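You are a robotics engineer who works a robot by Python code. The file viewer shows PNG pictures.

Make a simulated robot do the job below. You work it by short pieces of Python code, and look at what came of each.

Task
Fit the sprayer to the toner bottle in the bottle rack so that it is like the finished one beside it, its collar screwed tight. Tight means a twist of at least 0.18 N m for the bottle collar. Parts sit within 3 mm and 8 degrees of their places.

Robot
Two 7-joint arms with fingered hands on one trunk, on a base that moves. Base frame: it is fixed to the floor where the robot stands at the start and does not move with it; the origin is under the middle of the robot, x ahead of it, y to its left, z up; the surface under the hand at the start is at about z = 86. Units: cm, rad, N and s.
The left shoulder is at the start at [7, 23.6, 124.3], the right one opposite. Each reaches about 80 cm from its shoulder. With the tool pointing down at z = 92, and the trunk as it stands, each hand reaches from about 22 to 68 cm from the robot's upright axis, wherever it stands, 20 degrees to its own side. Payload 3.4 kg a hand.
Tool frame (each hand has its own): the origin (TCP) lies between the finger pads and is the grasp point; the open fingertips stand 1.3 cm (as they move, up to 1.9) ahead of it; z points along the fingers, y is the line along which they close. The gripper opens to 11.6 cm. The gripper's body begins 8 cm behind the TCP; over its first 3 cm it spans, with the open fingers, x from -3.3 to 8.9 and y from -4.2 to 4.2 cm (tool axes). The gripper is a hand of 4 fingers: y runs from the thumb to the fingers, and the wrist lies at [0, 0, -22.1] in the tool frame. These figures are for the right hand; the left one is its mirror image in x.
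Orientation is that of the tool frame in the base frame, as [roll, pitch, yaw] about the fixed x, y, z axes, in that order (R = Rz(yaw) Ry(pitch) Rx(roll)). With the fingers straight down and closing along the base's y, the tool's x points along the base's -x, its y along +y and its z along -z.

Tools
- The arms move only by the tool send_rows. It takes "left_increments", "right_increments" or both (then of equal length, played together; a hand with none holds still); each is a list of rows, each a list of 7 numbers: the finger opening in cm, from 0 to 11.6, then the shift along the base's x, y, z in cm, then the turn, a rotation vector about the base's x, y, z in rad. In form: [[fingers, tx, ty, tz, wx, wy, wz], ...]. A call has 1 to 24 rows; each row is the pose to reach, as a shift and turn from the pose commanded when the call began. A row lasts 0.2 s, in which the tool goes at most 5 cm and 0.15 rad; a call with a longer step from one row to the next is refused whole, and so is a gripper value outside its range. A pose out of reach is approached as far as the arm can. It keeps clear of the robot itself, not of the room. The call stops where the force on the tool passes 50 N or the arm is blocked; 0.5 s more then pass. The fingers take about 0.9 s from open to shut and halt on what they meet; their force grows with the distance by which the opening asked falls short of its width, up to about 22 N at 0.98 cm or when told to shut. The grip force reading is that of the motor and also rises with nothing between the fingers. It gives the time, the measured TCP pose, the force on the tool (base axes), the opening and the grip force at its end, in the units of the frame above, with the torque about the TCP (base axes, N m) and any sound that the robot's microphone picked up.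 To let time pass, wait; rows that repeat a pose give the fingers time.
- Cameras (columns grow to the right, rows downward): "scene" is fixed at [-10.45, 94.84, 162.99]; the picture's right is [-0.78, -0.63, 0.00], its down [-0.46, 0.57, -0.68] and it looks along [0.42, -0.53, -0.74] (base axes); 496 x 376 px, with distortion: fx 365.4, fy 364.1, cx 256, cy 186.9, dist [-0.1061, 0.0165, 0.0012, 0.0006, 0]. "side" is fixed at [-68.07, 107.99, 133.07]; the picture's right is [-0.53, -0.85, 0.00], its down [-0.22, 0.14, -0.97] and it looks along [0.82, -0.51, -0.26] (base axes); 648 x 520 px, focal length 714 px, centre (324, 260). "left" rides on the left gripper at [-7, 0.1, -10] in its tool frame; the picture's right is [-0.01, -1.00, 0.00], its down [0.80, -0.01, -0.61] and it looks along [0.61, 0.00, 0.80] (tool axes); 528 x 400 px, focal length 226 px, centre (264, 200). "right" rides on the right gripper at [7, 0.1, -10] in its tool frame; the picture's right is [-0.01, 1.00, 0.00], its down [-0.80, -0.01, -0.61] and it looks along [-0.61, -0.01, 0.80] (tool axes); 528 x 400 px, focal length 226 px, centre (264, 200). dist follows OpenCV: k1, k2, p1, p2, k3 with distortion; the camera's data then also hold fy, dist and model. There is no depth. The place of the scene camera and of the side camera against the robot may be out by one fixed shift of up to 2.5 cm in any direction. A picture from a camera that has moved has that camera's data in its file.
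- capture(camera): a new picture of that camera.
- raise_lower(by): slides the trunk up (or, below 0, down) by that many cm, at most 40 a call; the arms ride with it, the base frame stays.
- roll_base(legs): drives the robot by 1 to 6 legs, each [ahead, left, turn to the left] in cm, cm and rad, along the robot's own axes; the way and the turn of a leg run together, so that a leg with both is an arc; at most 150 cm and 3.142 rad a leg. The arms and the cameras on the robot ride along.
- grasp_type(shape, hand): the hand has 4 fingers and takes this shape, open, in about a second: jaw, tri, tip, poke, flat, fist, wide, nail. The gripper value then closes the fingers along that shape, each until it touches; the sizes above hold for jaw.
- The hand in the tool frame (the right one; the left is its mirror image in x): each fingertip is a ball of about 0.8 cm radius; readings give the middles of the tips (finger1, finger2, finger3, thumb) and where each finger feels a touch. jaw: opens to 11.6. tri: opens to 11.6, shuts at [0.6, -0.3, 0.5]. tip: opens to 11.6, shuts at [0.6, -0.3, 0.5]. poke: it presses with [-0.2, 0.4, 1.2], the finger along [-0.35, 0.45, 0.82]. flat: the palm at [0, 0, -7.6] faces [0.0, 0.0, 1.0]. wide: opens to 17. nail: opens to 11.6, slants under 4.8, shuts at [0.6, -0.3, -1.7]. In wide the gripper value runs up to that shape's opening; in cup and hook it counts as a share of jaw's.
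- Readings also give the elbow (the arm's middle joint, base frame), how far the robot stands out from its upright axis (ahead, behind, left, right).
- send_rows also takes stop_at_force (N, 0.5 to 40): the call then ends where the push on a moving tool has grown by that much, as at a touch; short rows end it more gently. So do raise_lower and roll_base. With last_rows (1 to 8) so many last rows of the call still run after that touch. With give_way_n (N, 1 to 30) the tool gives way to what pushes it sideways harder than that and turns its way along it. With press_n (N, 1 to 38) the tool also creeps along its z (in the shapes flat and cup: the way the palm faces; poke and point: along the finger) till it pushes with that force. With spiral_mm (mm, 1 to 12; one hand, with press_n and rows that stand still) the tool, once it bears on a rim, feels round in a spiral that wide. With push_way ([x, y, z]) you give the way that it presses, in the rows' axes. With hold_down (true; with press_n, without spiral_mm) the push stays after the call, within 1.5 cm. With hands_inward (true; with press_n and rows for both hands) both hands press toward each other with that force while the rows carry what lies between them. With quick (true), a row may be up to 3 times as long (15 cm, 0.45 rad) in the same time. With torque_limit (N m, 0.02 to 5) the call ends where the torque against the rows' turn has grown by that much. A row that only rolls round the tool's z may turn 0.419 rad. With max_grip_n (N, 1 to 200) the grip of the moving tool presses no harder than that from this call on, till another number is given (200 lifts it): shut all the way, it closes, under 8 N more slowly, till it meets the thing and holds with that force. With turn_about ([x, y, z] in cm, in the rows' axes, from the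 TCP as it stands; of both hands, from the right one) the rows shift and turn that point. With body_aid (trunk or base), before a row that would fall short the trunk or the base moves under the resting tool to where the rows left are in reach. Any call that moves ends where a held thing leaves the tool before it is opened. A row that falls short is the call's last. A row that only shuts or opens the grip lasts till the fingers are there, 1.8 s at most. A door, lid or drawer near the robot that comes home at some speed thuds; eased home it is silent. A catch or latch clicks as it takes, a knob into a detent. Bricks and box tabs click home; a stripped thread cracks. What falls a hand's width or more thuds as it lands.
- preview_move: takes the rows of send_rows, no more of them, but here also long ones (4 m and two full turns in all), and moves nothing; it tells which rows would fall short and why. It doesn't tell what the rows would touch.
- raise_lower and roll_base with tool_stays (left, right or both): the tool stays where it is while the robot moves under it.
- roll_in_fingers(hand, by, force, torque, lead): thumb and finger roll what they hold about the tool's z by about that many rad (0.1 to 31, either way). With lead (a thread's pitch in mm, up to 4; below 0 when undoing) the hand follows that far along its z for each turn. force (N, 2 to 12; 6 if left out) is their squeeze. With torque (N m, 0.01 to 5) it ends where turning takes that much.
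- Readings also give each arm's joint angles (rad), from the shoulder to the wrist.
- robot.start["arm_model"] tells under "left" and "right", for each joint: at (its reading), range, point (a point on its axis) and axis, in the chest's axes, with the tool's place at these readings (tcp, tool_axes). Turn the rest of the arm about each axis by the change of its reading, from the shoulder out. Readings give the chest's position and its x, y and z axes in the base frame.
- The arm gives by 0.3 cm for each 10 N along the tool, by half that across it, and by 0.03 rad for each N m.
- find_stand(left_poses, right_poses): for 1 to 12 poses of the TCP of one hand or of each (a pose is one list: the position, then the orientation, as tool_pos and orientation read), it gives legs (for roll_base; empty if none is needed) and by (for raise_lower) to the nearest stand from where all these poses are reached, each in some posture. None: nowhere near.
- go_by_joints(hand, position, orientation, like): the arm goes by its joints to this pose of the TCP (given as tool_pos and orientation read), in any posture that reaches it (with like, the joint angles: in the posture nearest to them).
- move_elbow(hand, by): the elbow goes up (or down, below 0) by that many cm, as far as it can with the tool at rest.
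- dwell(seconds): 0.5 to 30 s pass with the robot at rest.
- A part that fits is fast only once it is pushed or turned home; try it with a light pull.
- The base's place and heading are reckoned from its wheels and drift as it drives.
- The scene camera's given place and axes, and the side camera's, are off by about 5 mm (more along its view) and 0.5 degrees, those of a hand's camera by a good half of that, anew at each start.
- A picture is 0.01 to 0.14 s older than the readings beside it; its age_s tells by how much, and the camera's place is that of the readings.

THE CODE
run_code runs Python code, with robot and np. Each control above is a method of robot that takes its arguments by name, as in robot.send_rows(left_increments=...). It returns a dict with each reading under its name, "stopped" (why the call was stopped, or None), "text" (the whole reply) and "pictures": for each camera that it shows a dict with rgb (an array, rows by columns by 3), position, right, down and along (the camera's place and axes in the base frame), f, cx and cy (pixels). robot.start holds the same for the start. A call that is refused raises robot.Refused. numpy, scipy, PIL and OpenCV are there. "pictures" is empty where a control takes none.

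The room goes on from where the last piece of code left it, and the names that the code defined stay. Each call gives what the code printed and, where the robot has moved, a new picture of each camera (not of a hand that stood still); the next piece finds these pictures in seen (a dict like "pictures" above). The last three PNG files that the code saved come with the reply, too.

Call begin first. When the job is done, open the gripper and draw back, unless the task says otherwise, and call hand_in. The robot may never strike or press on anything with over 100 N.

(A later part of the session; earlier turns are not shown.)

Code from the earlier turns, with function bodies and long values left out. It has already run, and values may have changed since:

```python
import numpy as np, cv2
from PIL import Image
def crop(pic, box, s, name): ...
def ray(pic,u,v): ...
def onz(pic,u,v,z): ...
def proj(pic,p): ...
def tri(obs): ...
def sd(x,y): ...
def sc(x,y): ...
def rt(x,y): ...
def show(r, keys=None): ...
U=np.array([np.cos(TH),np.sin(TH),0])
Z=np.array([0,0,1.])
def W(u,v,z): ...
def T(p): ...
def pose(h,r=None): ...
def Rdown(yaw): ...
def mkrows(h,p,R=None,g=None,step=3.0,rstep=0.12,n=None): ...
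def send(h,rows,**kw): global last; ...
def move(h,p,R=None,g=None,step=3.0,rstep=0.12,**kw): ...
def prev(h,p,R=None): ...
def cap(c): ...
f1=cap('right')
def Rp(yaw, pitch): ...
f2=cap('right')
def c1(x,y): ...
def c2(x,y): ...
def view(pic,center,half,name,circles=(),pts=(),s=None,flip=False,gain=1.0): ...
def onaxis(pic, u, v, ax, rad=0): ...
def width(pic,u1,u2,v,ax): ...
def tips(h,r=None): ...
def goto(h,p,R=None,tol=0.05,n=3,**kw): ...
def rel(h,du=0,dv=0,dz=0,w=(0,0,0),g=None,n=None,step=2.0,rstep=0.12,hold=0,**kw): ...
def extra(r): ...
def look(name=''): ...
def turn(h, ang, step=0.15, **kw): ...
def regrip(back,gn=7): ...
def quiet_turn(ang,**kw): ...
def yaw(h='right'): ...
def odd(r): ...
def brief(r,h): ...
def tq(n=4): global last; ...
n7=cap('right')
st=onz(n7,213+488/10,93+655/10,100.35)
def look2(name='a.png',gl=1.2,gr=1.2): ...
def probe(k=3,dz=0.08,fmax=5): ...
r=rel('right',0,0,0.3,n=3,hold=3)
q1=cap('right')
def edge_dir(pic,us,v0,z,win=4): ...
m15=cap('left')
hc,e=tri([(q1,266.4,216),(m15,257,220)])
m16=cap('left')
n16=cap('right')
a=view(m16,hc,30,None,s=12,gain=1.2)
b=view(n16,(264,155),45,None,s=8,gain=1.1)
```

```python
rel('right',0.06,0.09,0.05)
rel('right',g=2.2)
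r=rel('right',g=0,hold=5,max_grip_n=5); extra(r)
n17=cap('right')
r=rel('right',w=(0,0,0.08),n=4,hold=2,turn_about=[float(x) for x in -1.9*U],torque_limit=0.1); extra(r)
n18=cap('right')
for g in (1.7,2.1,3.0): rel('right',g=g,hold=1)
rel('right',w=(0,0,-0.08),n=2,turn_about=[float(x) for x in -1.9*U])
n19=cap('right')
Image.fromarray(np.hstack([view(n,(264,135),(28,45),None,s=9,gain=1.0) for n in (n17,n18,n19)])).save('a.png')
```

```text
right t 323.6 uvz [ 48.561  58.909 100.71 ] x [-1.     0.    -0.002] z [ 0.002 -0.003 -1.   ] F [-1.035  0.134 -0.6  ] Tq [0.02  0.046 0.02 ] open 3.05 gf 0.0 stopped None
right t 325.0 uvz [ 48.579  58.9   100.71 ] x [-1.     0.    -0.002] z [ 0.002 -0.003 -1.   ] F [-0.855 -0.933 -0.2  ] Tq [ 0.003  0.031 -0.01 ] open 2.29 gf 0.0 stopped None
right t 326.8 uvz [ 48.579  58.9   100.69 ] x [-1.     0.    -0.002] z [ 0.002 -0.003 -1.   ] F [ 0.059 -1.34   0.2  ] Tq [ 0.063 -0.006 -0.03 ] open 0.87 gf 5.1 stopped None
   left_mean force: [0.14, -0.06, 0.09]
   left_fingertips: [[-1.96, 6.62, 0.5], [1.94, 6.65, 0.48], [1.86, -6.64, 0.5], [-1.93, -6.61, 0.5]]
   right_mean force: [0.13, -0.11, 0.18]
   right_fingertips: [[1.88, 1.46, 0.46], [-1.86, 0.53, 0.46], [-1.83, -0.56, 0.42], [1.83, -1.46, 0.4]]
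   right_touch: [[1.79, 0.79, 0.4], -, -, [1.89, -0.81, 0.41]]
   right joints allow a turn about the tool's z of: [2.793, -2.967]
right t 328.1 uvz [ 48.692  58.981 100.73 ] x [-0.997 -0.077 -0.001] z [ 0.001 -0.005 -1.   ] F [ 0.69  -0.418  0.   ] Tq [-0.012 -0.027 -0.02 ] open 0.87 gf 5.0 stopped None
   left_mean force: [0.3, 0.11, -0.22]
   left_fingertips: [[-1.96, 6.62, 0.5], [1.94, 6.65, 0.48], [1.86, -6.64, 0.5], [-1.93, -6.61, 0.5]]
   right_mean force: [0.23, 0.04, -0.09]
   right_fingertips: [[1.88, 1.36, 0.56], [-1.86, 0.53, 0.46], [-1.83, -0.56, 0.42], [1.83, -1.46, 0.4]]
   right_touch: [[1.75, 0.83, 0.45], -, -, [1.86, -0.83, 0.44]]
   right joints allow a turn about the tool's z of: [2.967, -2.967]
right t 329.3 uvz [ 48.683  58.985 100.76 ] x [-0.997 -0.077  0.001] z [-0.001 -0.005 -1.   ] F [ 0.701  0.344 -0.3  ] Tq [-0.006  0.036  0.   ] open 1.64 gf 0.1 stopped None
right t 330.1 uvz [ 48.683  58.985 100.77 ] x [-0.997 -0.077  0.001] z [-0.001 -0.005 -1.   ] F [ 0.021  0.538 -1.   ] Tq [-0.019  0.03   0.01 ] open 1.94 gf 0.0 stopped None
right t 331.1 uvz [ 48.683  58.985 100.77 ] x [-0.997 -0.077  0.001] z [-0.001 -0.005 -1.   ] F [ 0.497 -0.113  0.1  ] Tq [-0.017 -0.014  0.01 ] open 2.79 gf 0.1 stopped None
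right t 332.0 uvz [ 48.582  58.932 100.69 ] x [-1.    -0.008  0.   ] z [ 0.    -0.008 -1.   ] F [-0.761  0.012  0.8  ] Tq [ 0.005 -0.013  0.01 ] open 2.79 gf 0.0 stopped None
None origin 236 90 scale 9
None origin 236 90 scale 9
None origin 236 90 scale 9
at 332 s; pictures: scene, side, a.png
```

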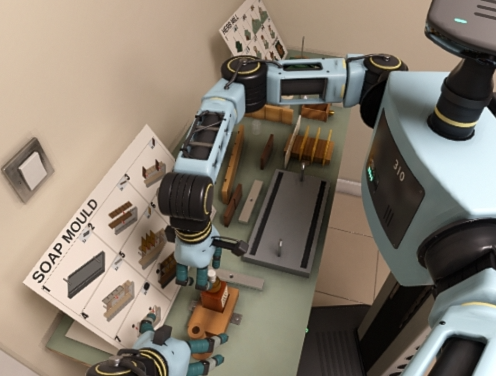

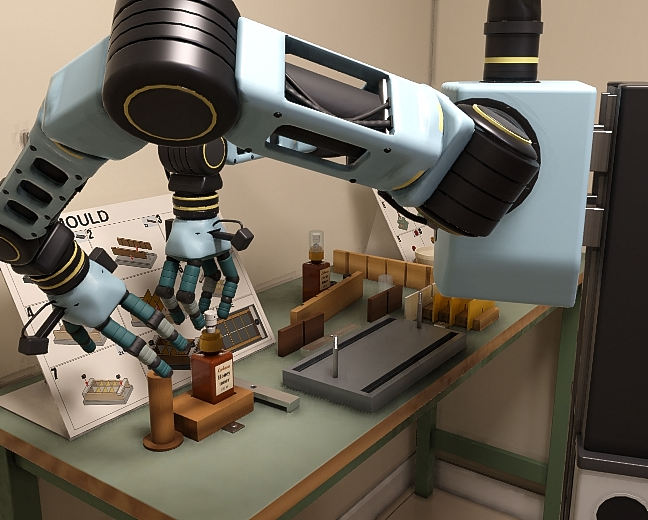

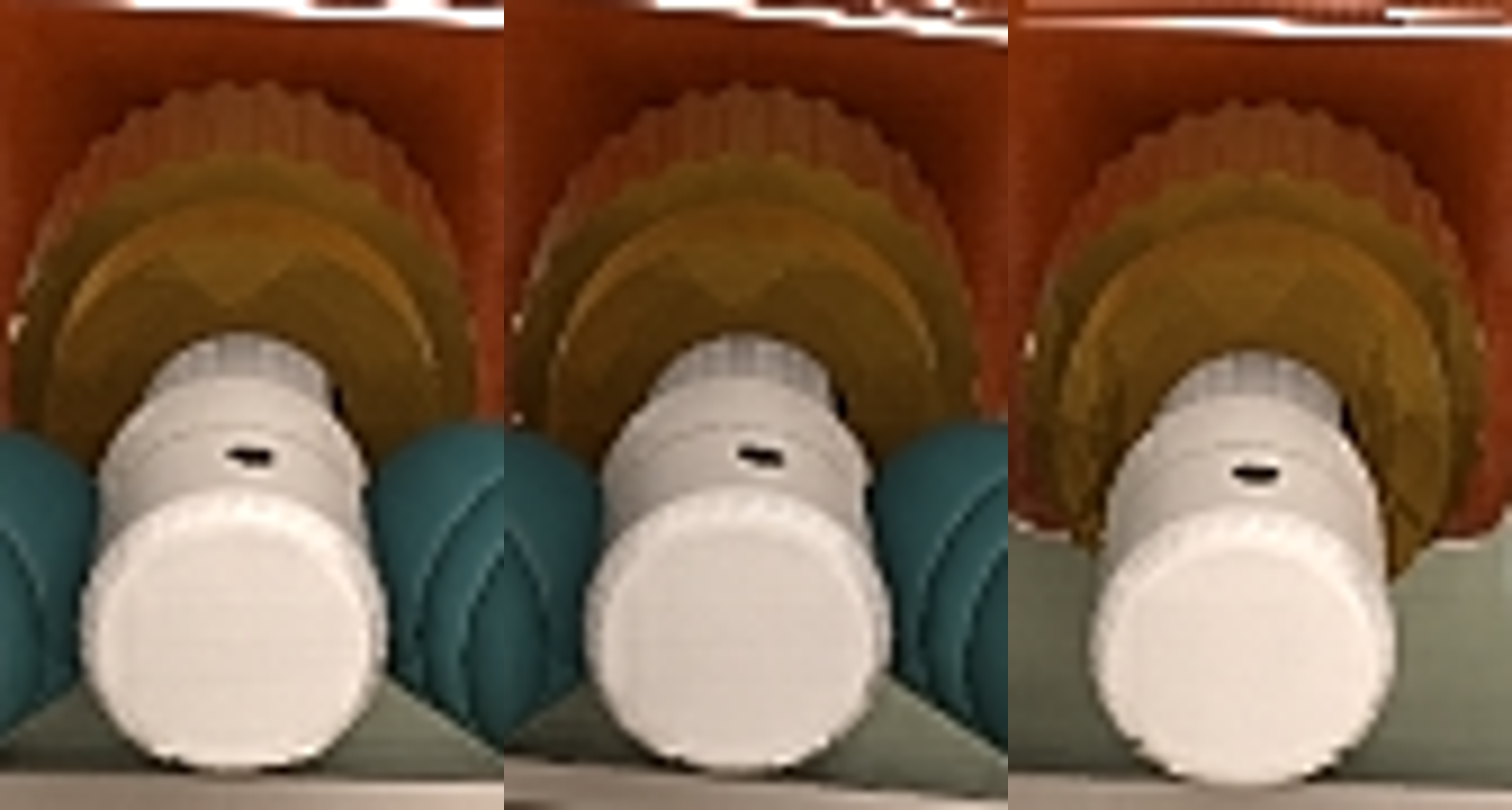

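```python
rel('right',g=5)
rel('right',0,0,4,step=1.0)
rel('left',0,2,1.5,step=1.5)
move('right',W(43,58.7,105),Rdown(np.pi),g=11.6,step=1.5)
move('right',W(43.5,58.7,101),Rp(np.pi,0.5),step=1.5,stop_at_force=5)
q2=cap('right')
view(q2,st-Z*3,70,'a.png',gain=1.1)
print(q2['rgb'][196:208,249:282].mean(2).round(0).astype(int)); print(T(q2['position']))
print(q2['rgb'][106:122,250:286:3].mean(2).round(0).astype(int))
```

```text
right t 332.7 uvz [ 48.596  58.937 100.67 ] x [-1.    -0.007 -0.   ] z [ 0.    -0.008 -1.   ] F [ 0.427  0.466 -0.3  ] Tq [-0.008 -0.018  0.03 ] open 4.83 gf 0.0 stopped None
right t 334.0 uvz [ 48.666  58.555 104.68 ] x [-1.    -0.007 -0.   ] z [ 0.    -0.008 -1.   ] F [-0.142  0.173  0.6  ] Tq [-0.019  0.03   0.02 ] open 4.91 gf 0.1 stopped None
left t 334.9 uvz [ 47.097  74.073 102.18 ] x [ 0.001 -0.791  0.612] z [ 0.003 -0.612 -0.791] F [-0.386 -0.375 -0.2  ] Tq [-0.004 -0.009 -0.01 ] open 11.55 gf 0.0 stopped None
right t 336.1 uvz [ 42.952  58.905 105.31 ] x [-1.     0.005  0.002] z [-0.002  0.002 -1.   ] F [ 0.732  0.659 -0.6  ] Tq [ 0.013  0.005 -0.03 ] open 11.56 gf 0.1 stopped None
right t 338.4 uvz [ 43.461  58.623 100.86 ] x [-0.877  0.004 -0.481] z [ 0.481  0.004 -0.877] F [ 0.192 -0.305 -0.9  ] Tq [-0.005  0.013  0.03 ] open 11.56 gf 0.1 stopped None
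a.png origin 192 95 scale 7
[[223 205 202 217  58 112 103 107 110 112 114 117 120 123 129 130 131 132 132 132 133 134 131 129 128 129 123 113 250 237 198 201 238]
 [204 200 204 211 106 106 104 108 114 115 117 102  87  87  78  72  76  76  75  82  89  88 123 126 135 134 127 114 250 237 199 207 249]
 [198 203 210 151 173  95 104 111  99  78  87  88 110 126 128 132 131 134 132 135 136 132 108  90  96 117 131 115 245 236 201 213 221]
 [202 209  71 250 246  88 104  85  98 117 119 117 119 121 123 124 124 127 128 128 128 132 136 140 140 113 118 115 246 235 199 218 216]
 [178 133 250 246 236  91  95 111 111 113 113 115 118 119 122 124 127 134 131 130 129 131 134 134 135 136 131 108 246 235 200 219 211]
 [193 248 240 239 245  89 102 108 109 112 115 116 120 122 124 132 155  96 129 147 135 135 132 134 135 133 132 115 238 236 200 223 209]
 [244 239 237 240 245  83 101 108 112 112 114 116 120 122 128 152   9   2   3  83 147 136 135 134 136 135 130 115 227 237 202 225 211]
 [236 237 236 240 246  85 102 108 111 113 116 117 121 122 130 126   2   8   4  18 154 136 134 136 135 135 134 117 234 236 201 225 194]
 [237 237 238 240 245  85 103 109 111 114 116 117 121 124 127 148  64   3   3  87 147 136 135 135 136 136 131 118 219 243 200 222 251]
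 [238 237 238 241 246  85 104 110 112 115 116 119 123 126 128 133 148 147 130 154 137 134 135 136 137 137 137 121 203 244 200 220 234]
 [247 246 246 249 250  90 103 110 113 115 116 119 122 123 127 127 130 135 137 135 137 138 138 139 139 137 139 126 209 248 201 224 233]
 [169 170 170 169 208  91 106 108 112 115 116 121 122 125 126 128 130 132 134 135 135 139 137 143 142 142 139 132 156 203 242 190 184]]
[ 32.695  58.744 106.31 ]
[[139 142 145 142 147 135 139 150 152  55 127 156]
 [139 140 142 142 145 150 160 147 152 169 165 153]
 [137 138 140 140 142 145 148 147 148 151 151 152]
 [138 138 143 140 143 143 144 148 149 151 150 152]
 [141 141 144 143 145 148 148 151 152 150 154 154]
 [138 140 143 142 147 145 147 150 166 169 169 171]
 [ 31  31  29  30  28  30  32  28  30  32  32  30]
 [ 49  51  49  50  49  53  51  52  51  52  52  53]
 [ 51  51  50  53  52  52  53  53  53  54  55  55]
 [ 50  51  53  51  51  51  52  53  52  52  53  54]
 [ 47  55  41  55  53  52  54  54  55  54  55  56]
 [ 40  38  29  39  43  38  45  39  46  39  47  41]
 [ 45  46  56  49  68  49  70  55  74  55  78  53]
 [ 52  51  70  52  73  54  76  58  78  58  82  70]
 [ 43  59  53  59  58  60  60  61  59  61  57  62]
 [ 36  43  29  43  29  43  32  51  45  67  87 166]]
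at 338 s; pictures: scene, right, left, side, a.png
```

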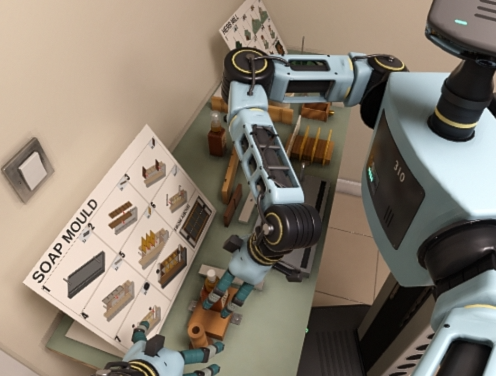

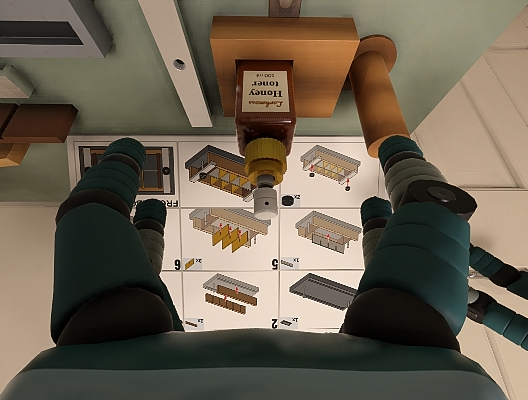

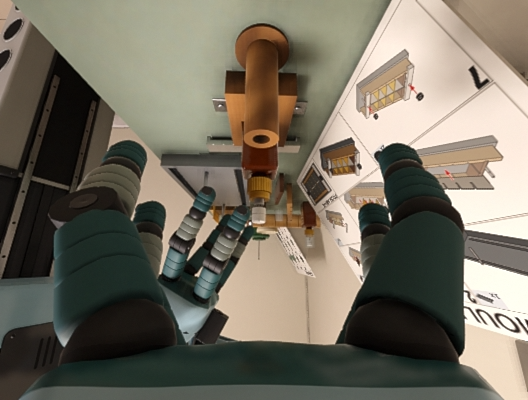

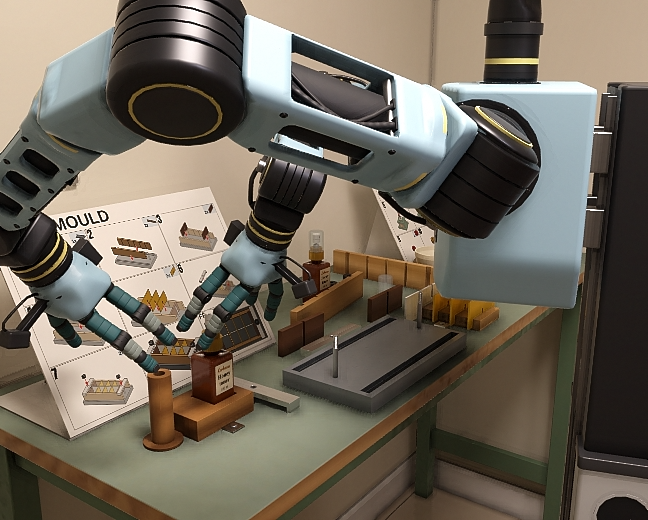

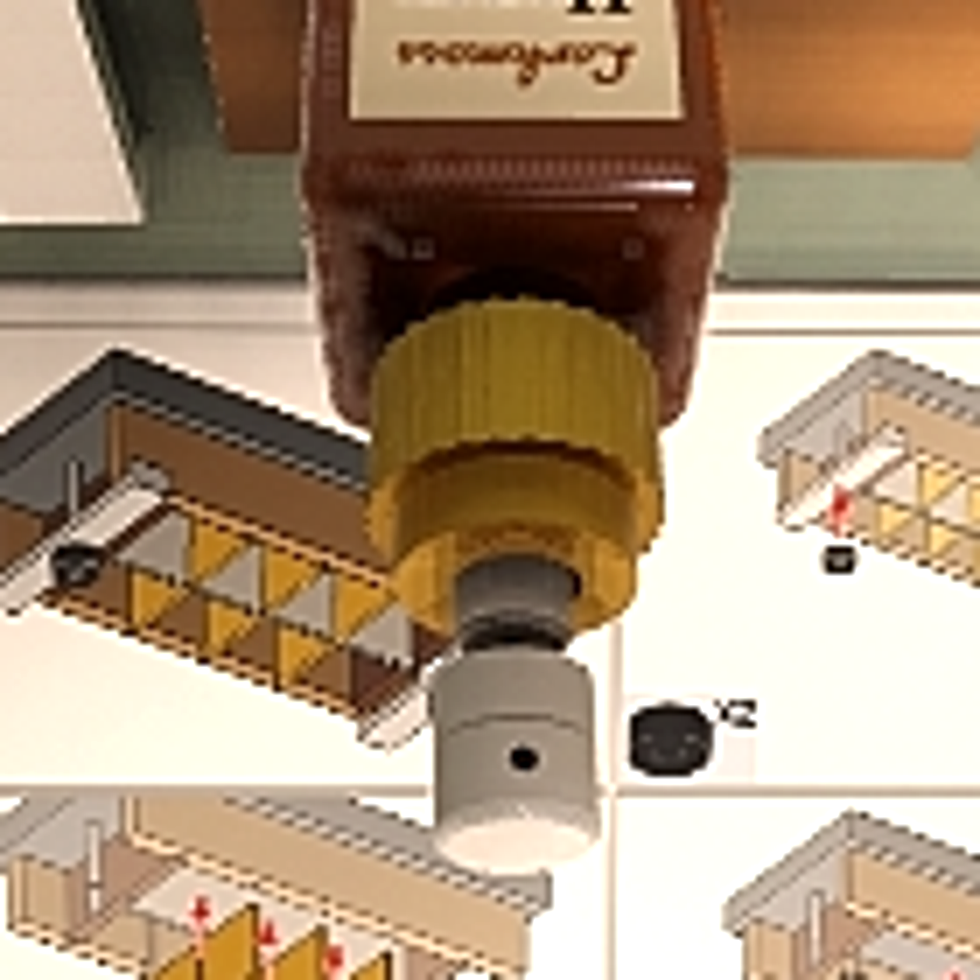

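```python
rel('right',0,0,3.5,step=1.5)
move('right',W(48.6,58.7,104.5),Rdown(np.pi),step=1.5)
rel('right',g=3.0,hold=1)
rel('left',0,-2,-1.5,step=1.5)
rel('right',0,0,-3.7,step=0.6,stop_at_force=2.5)
m16=cap('left'); n16=cap('right')
a=view(m16,hc,30,None,s=12,gain=1.2); b=view(n16,(264,155),45,None,s=8,gain=1.1)
Image.fromarray(np.hstack([a,b])).save('a.png')
```

```text
right t 339.5 uvz [ 43.467  58.708 104.4  ] x [-0.878  0.004 -0.479] z [ 0.479  0.004 -0.878] F [-1.3    0.033 -0.1  ] Tq [0.004 0.009 0.01 ] open 11.56 gf 0.1 stopped None
right t 341.0 uvz [ 48.699  58.825 104.43 ] x [-1.    -0.003  0.001] z [-0.001  0.001 -1.   ] F [ 0.091 -0.041 -0.1  ] Tq [-0.004 -0.009  0.04 ] open 11.56 gf 0.1 stopped None
right t 343.0 uvz [ 48.717  58.817 104.42 ] x [-1.    -0.002 -0.001] z [ 0.001  0.001 -1.   ] F [0.528 0.202 0.2  ] Tq [-0.015  0.04   0.01 ] open 2.94 gf 0.1 stopped None
left t 343.9 uvz [ 47.239  72.061 100.75 ] x [ 0.005 -0.792  0.611] z [ 0.004 -0.611 -0.792] F [ 0.101 -0.264 -0.8  ] Tq [ 0.009 -0.004 -0.01 ] open 11.55 gf 0.0 stopped None
right t 346.0 uvz [ 48.614  58.611 100.67 ] x [-1.    -0.002 -0.001] z [ 0.001  0.001 -1.   ] F [0.194 0.68  0.4  ] Tq [ 0.008  0.018 -0.01 ] open 3.0 gf 0.2 stopped None
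None origin 227 200 scale 12
None origin 219 110 scale 8
at 346 s; pictures: scene, right, left, side, a.png
```

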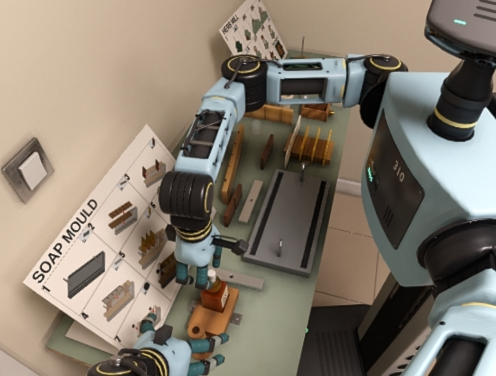

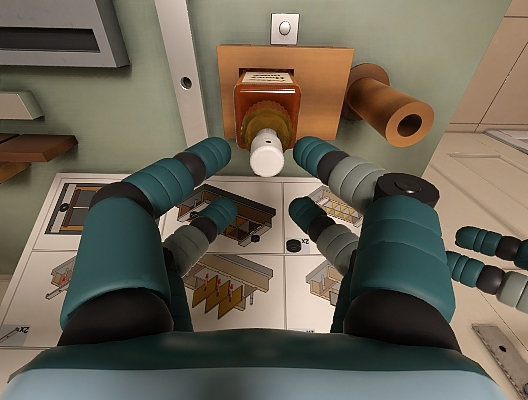

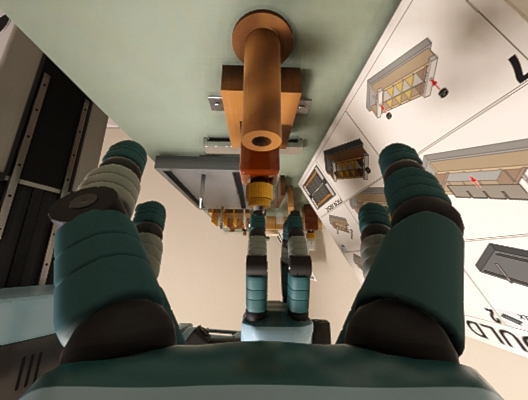

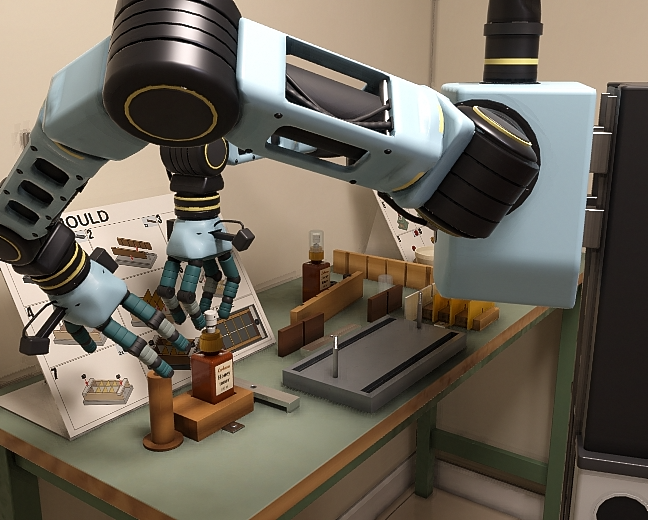

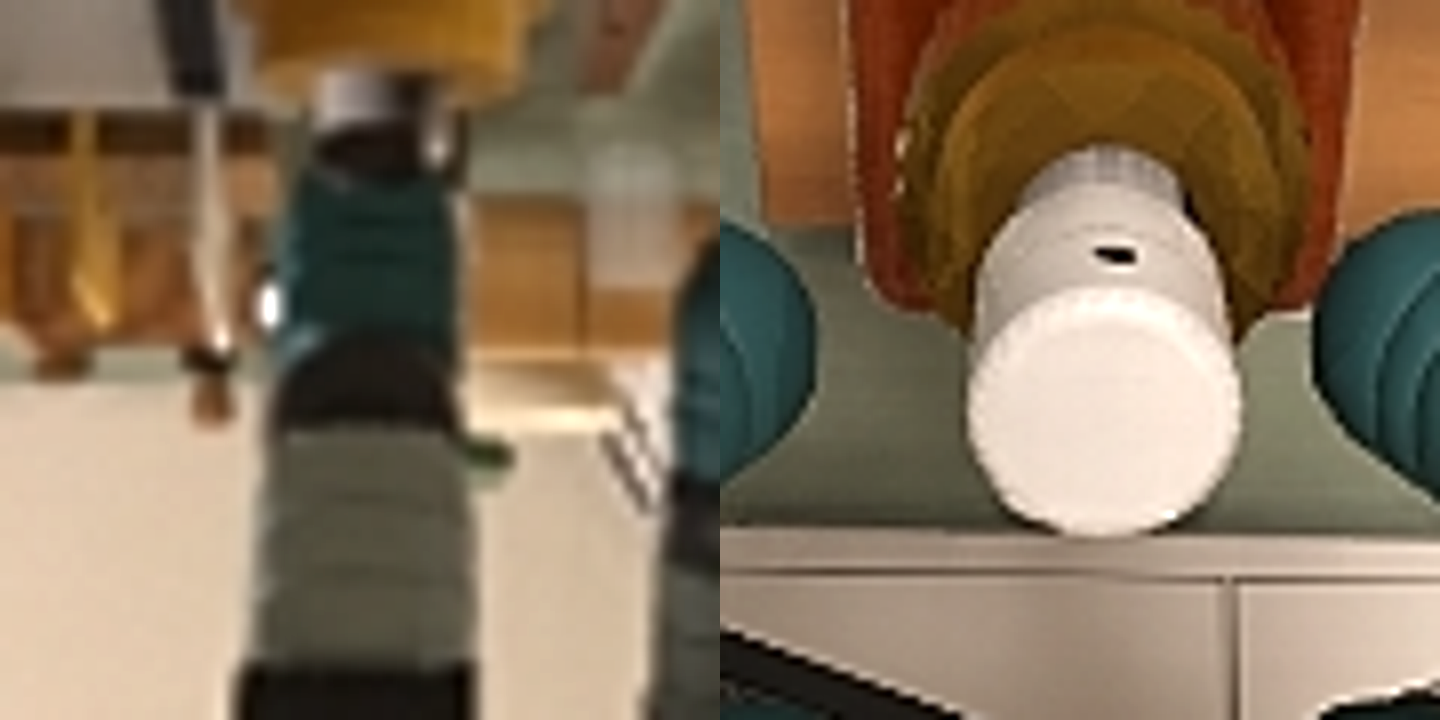

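```python
rel('right',0.04,0.24,0.05)
rel('right',g=2.2)
r=rel('right',g=0,hold=4,max_grip_n=9); extra(r)
fr=[cap('right')]; turned=0
for i in range(4):
    ta=pose('right')[1].apply([1.9,0,0])
    r=rel('right',w=(0,0,0.055),n=2,hold=1,turn_about=[float(x) for x in ta]); turned+=0.055
    t,v=tq(3); print('turned',turned,'tq',t,v)
    fr.append(cap('right'))
    if t<-0.08: break
Image.fromarray(np.hstack([view(n,(264,125),(32,58),None,s=6,gain=1.0) for n in fr])).save('a.png')
```

```text
right t 346.6 uvz [ 48.472  58.806 100.81 ] x [-1.    -0.003 -0.001] z [ 0.001  0.001 -1.   ] F [ 0.163  0.365 -0.8  ] Tq [ 0.017  0.014 -0.01 ] open 3.0 gf 0.1 stopped None
right t 347.7 uvz [ 48.499  58.794 100.82 ] x [-1.    -0.002 -0.001] z [ 0.001  0.001 -1.   ] F [-1.047 -0.628 -0.6  ] Tq [ 0.009 -0.004  0.01 ] open 2.22 gf 0.1 stopped None
right t 349.4 uvz [ 48.486  58.789 100.81 ] x [-1.    -0.003 -0.001] z [ 0.001  0.001 -1.   ] F [ 0.091 -0.041 -0.2  ] Tq [ 0.031 -0.003  0.04 ] open 0.89 gf 9.0 stopped None
   left_mean force: [0.03, 0.18, 0.12]
   left_fingertips: [[-1.96, 6.62, 0.5], [1.94, 6.65, 0.48], [1.86, -6.64, 0.5], [-1.93, -6.61, 0.5]]
   right_mean force: [0.03, -0.42, -0.03]
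   right_fingertips: [[1.95, 1.34, 0.33], [-1.91, 0.64, 0.44], [-1.82, -0.55, 0.47], [1.98, -1.44, 0.31]]
   right_touch: [[1.77, 0.81, 0.49], -, -, [1.79, -0.77, 0.41]]
   right joints allow a turn about the tool's z of: [2.793, -2.967]
right t 350.2 uvz [ 48.652  59.087 100.81 ] x [-0.999 -0.053  0.002] z [-0.002 -0.002 -1.   ] F [-0.346 -0.284  0.4  ] Tq [ 0.012  0.027 -0.04 ] open 0.85 gf 9.0 stopped None
turned 0.055 tq -0.016666666666666666 [-0.03, 0.02, -0.04]
right t 352.5 uvz [ 48.658  59.052 100.8  ] x [-0.994 -0.11  -0.007] z [ 0.007  0.    -1.   ] F [-0.934 -0.13  -0.5  ] Tq [ 0.021  0.023 -0.03 ] open 0.84 gf 9.3 stopped None
turned 0.11 tq -0.03666666666666667 [-0.03, -0.05, -0.03]
right t 354.8 uvz [ 48.685  59.138 100.82 ] x [-0.987 -0.163 -0.004] z [ 0.005 -0.004 -1.   ] F [ 0.121 -0.711  0.8  ] Tq [0.004 0.009 0.01 ] open 0.81 gf 8.7 stopped None
turned 0.165 tq -0.016666666666666666 [0.0, -0.02, -0.03]
right t 357.1 uvz [ 48.686  59.335 100.76 ] x [-0.975 -0.222 -0.003] z [ 0.002  0.003 -1.   ] F [-0.621 -1.146  0.5  ] Tq [-0.04  -0.015 -0.02 ] open 0.81 gf 9.0 stopped None
turned 0.22 tq -0.006666666666666665 [0.02, -0.01, -0.03]
None origin 232 67 scale 6
None origin 232 67 scale 6
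None origin 232 67 scale 6
None origin 232 67 scale 6
None origin 232 67 scale 6
at 359 s; pictures: scene, right, side, a.png
```

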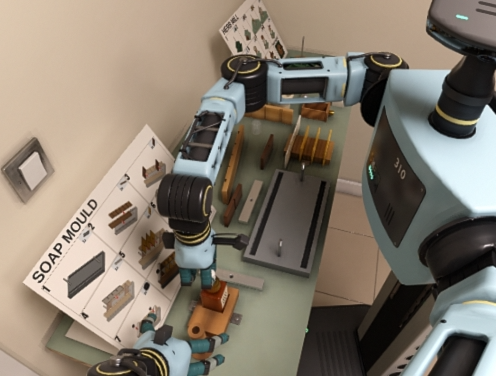

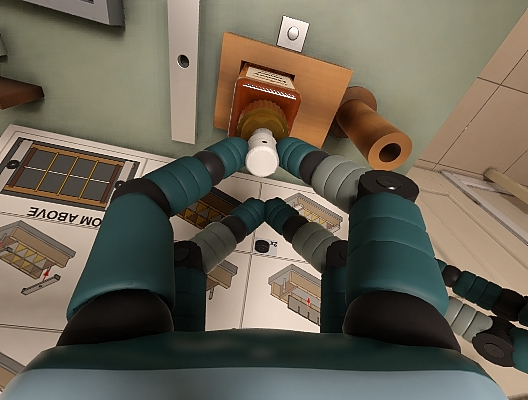

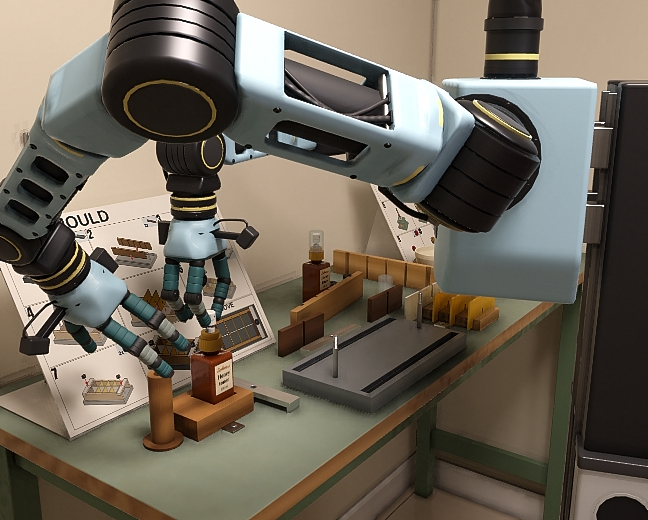

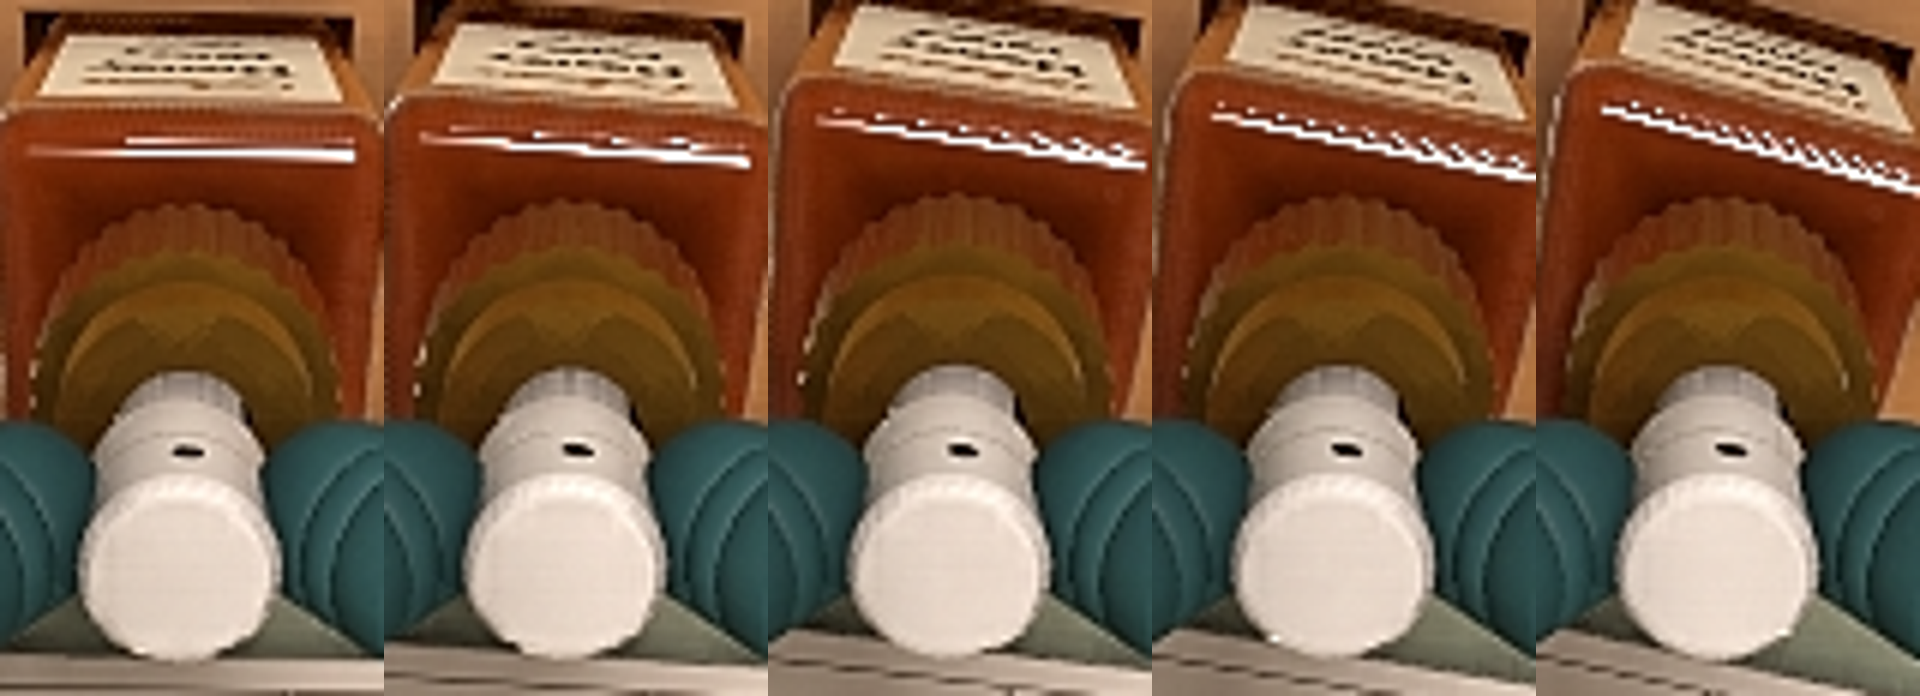

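```python
fr=[cap('right')]
for g in (1.7,2.1,3.0): rel('right',g=g,hold=1)
fr.append(cap('right'))
ta=pose('right')[1].apply([1.9,0,0])
rel('right',w=(0,0,-0.22),n=4,turn_about=[float(x) for x in ta])
last=robot.dwell(seconds=2)
fr.append(cap('right'))
Image.fromarray(np.hstack([view(n,(264,125),(32,58),None,s=8,gain=1.0) for n in fr])).save('a.png')
```

```text
right t 359.7 uvz [ 48.656  59.293 100.75 ] x [-0.975 -0.222 -0.003] z [ 0.002  0.003 -1.   ] F [ 0.659 -0.732  0.6  ] Tq [-0.008 -0.018 -0.02 ] open 1.7 gf 0.0 stopped None
right t 360.3 uvz [ 48.674  59.285 100.76 ] x [-0.975 -0.222 -0.003] z [ 0.002  0.003 -1.   ] F [-0.629  0.062 -0.7  ] Tq [ 0.037 -0.016  0.   ] open 2.14 gf 0.1 stopped None
right t 361.1 uvz [ 48.674  59.285 100.75 ] x [-0.975 -0.222 -0.003] z [ 0.002  0.003 -1.   ] F [-0.863  0.276  0.5  ] Tq [0.025 0.032 0.02 ] open 3.12 gf 0.2 stopped None
right t 362.4 uvz [ 48.724  58.978 100.72 ] x [-1.    -0.005 -0.001] z [ 0.001 -0.004 -1.   ] F [ 0.305  0.192 -0.6  ] Tq [-0.023  0.021  0.   ] open 3.12 gf 0.1 stopped None
None origin 232 67 scale 8
None origin 232 67 scale 8
None origin 232 67 scale 8
at 364 s; pictures: scene, right, side, a.png
```

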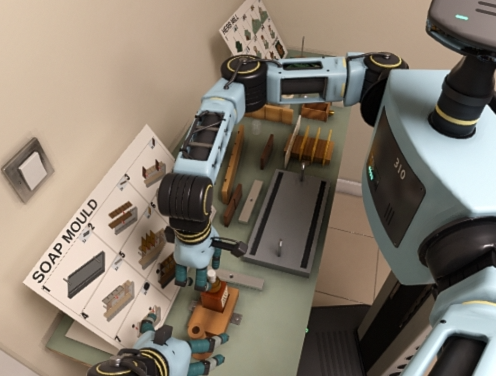

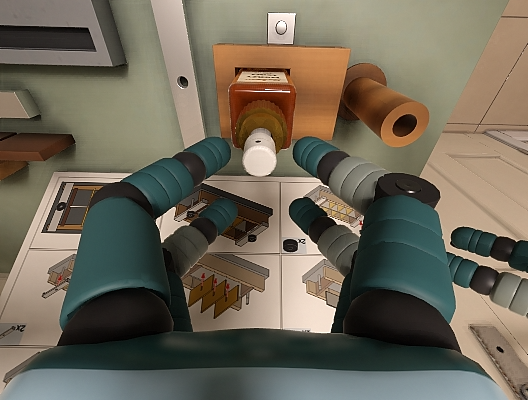

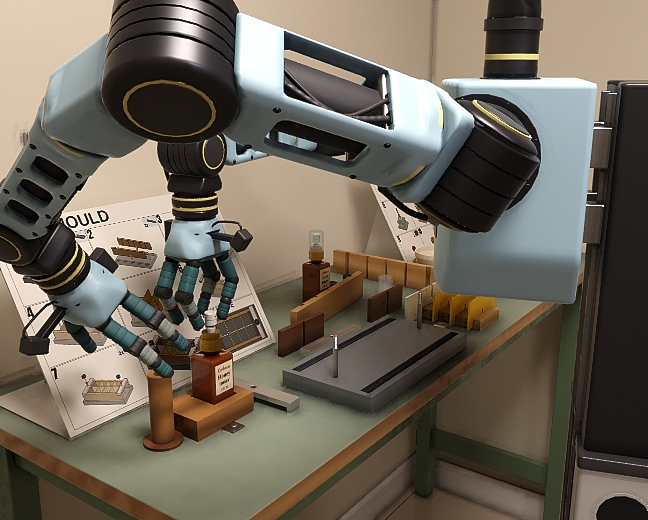

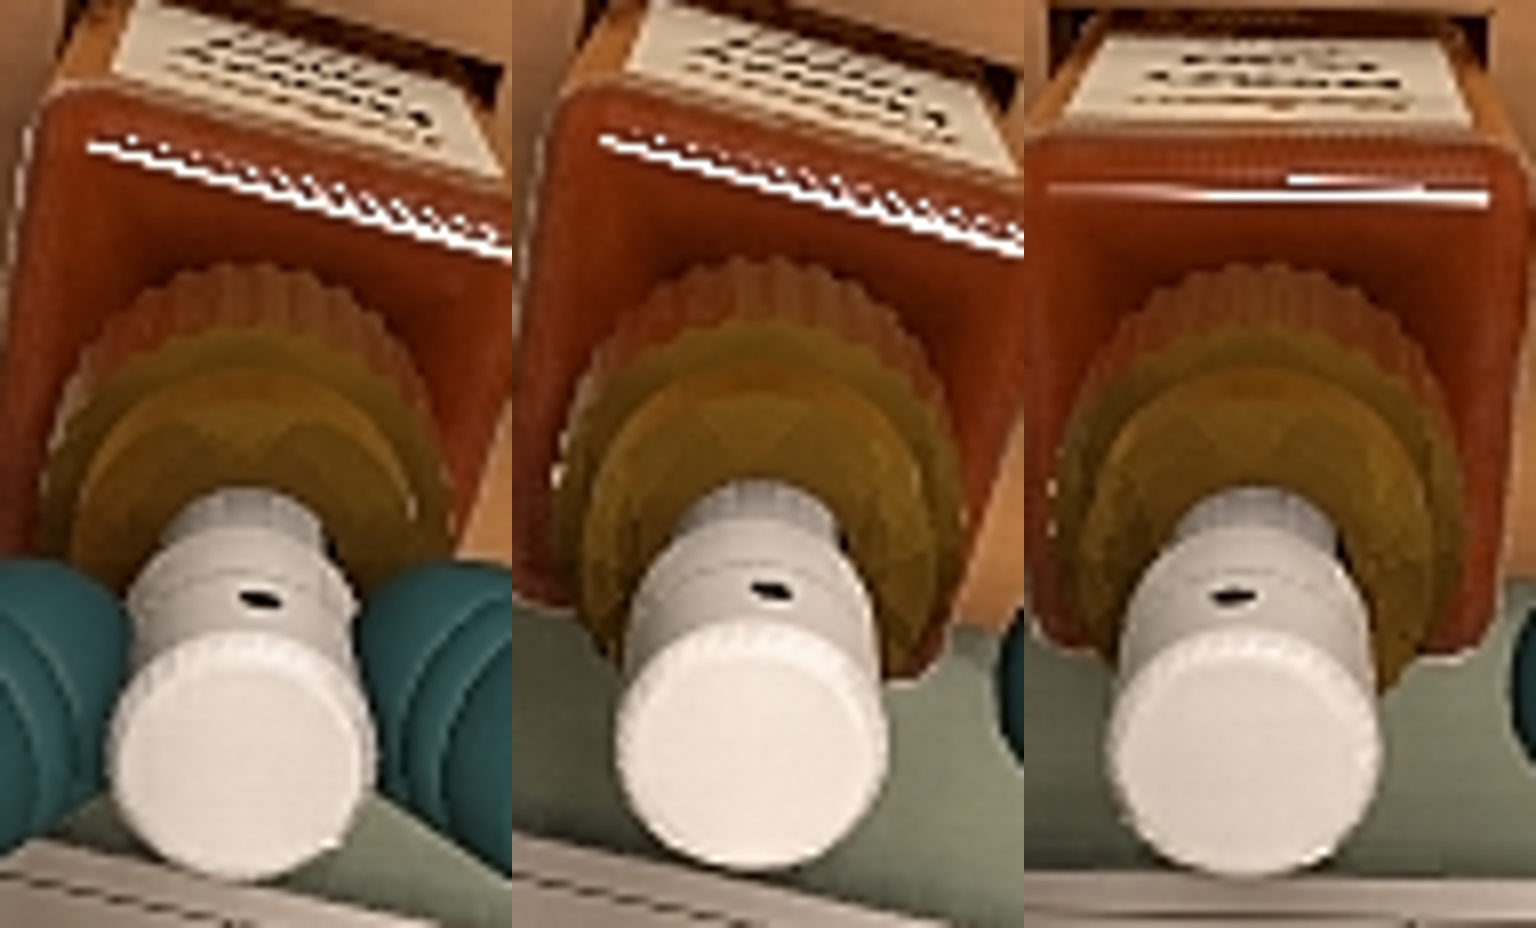

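```python
from scipy import ndimage as ndi
def nozzle_meas(pic,verbose=False):
    im=pic['rgb'].astype(float); g=im.mean(2)
    sub=g[134:149,252:274]; k=np.unravel_index(ndi.gaussian_filter(sub,0.8)[1:-1,3:-3].argmin(),(13,16)); r0,c0=k[0]+135,k[1]+255
    w=g[r0-2:r0+3,c0-5:c0+6]; w=np.clip(np.percentile(w,70)-w-25,0,None)
    nu=(w.sum(0)*(np.arange(c0-5,c0+6)+.5)).sum()/w.sum(); nv=(w.sum(1)*(np.arange(r0-2,r0+3)+.5)).sum()/w.sum()
    m=(im[:,:,2]>135)&(im[:,:,0]>165); cs=[]
    for v in range(int(nv)+22,int(nv)+31):
        lab,_=ndi.label(m[v]); idx=np.where(lab==lab[c0])[0]; cs.append((idx[0]+idx[-1]+1)/2)
    cu=np.mean(cs)
    top=onz(pic,cu,nv+19.5,101.1); nz=onz(pic,nu,nv,100.62); d=T(nz-top)
    a=np.degrees(np.arctan2(d[1],d[0]))%360
    lm=(im[:,:,2]>105)&(im[:,:,1]>140)&(im[:,:,0]-im[:,:,2]<75); P=[]
    for u in range(249,280):
        col=g[70:92,u]; ok=np.where(lm[70:86+int((u-249)*0.1),u])[0]
        vv=ok.max()+70; P.append(T(onz(pic,u+.5,vv+1,94.2)))
    P=np.array(P); la=180-np.degrees(np.arctan(np.polyfit(P[:,1],P[:,0],1)[0]))
    if verbose: print(nu,nv,cu,d)
    return round(a,1),round(la,1)
print(nozzle_meas(n16,True),nozzle_meas(fr[2],True))
rel('right',0.0,-0.08,0)
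rel('right',g=2.2)
r=rel('right',g=0,hold=4,max_grip_n=9)
fr=[cap('right')]; print(nozzle_meas(fr[-1],True)); turned=0
for i in range(2):
    ta=pose('right')[1].apply([1.9,0,0])
    r=rel('right',w=(0,0,-0.05),n=2,hold=2,turn_about=[float(x) for x in ta]); turned-=0.05
    fr.append(cap('right')); print(nozzle_meas(fr[-1],True))
Image.fromarray(np.hstack([view(n,(264,125),(32,58),None,s=8,gain=1.0) for n in fr])).save('a.png')
```

```text
253.28599575628985 135.40542588663234 267.1666666666667 [-0.741 -0.63  -0.48 ]
257.948214179238 141.60500268320317 259.8888888888889 [-0.752 -0.087 -0.48 ]
(np.float64(220.3), np.float64(177.1)) (np.float64(186.6), np.float64(179.7))
right t 364.8 uvz [ 48.744  58.925 100.75 ] x [-1.    -0.005 -0.001] z [ 0.001 -0.004 -1.   ] F [ 0.072  0.406 -0.5  ] Tq [0.008 0.018 0.   ] open 3.12 gf 0.1 stopped None
right t 365.9 uvz [ 48.74   58.916 100.76 ] x [-1.    -0.005 -0.001] z [ 0.001 -0.004 -1.   ] F [ 0.68  -0.194  0.3  ] Tq [0.004 0.009 0.01 ] open 2.13 gf 0.0 stopped None
right t 367.5 uvz [ 48.749  58.912 100.68 ] x [-1.    -0.005 -0.001] z [ 0.001 -0.004 -1.   ] F [-0.426  0.519 -0.5  ] Tq [ 0.015 -0.04  -0.01 ] open 0.81 gf 9.5 stopped None
260.28038247995073 141.1816779765577 261.94444444444446 [-0.754 -0.076 -0.48 ]
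(np.float64(185.7), np.float64(175.2))
right t 368.4 uvz [ 48.773  58.672 100.72 ] x [-0.999  0.044 -0.003] z [ 0.003 -0.006 -1.   ] F [-1.218  0.215 -0.5  ] Tq [ 0.037 -0.016  0.03 ] open 0.69 gf 9.1 stopped None
259.84511568123395 140.89288774635816 262.44444444444446 [-0.764 -0.082 -0.48 ]
(np.float64(186.2), np.float64(181.6))
right t 369.3 uvz [ 48.669  58.685 100.75 ] x [-0.996  0.094  0.002] z [-0.002  0.001 -1.   ] F [-0.01   0.223  0.3  ] Tq [ 0.014 -0.017  0.   ] open 0.69 gf 9.0 stopped None
259.8165894906382 141.0510368431649 262.55555555555554 [-0.769 -0.048 -0.48 ]
(np.float64(183.5), np.float64(178.3))
None origin 232 67 scale 8
None origin 232 67 scale 8
None origin 232 67 scale 8
at 369 s; pictures: scene, right, side, a.png
```

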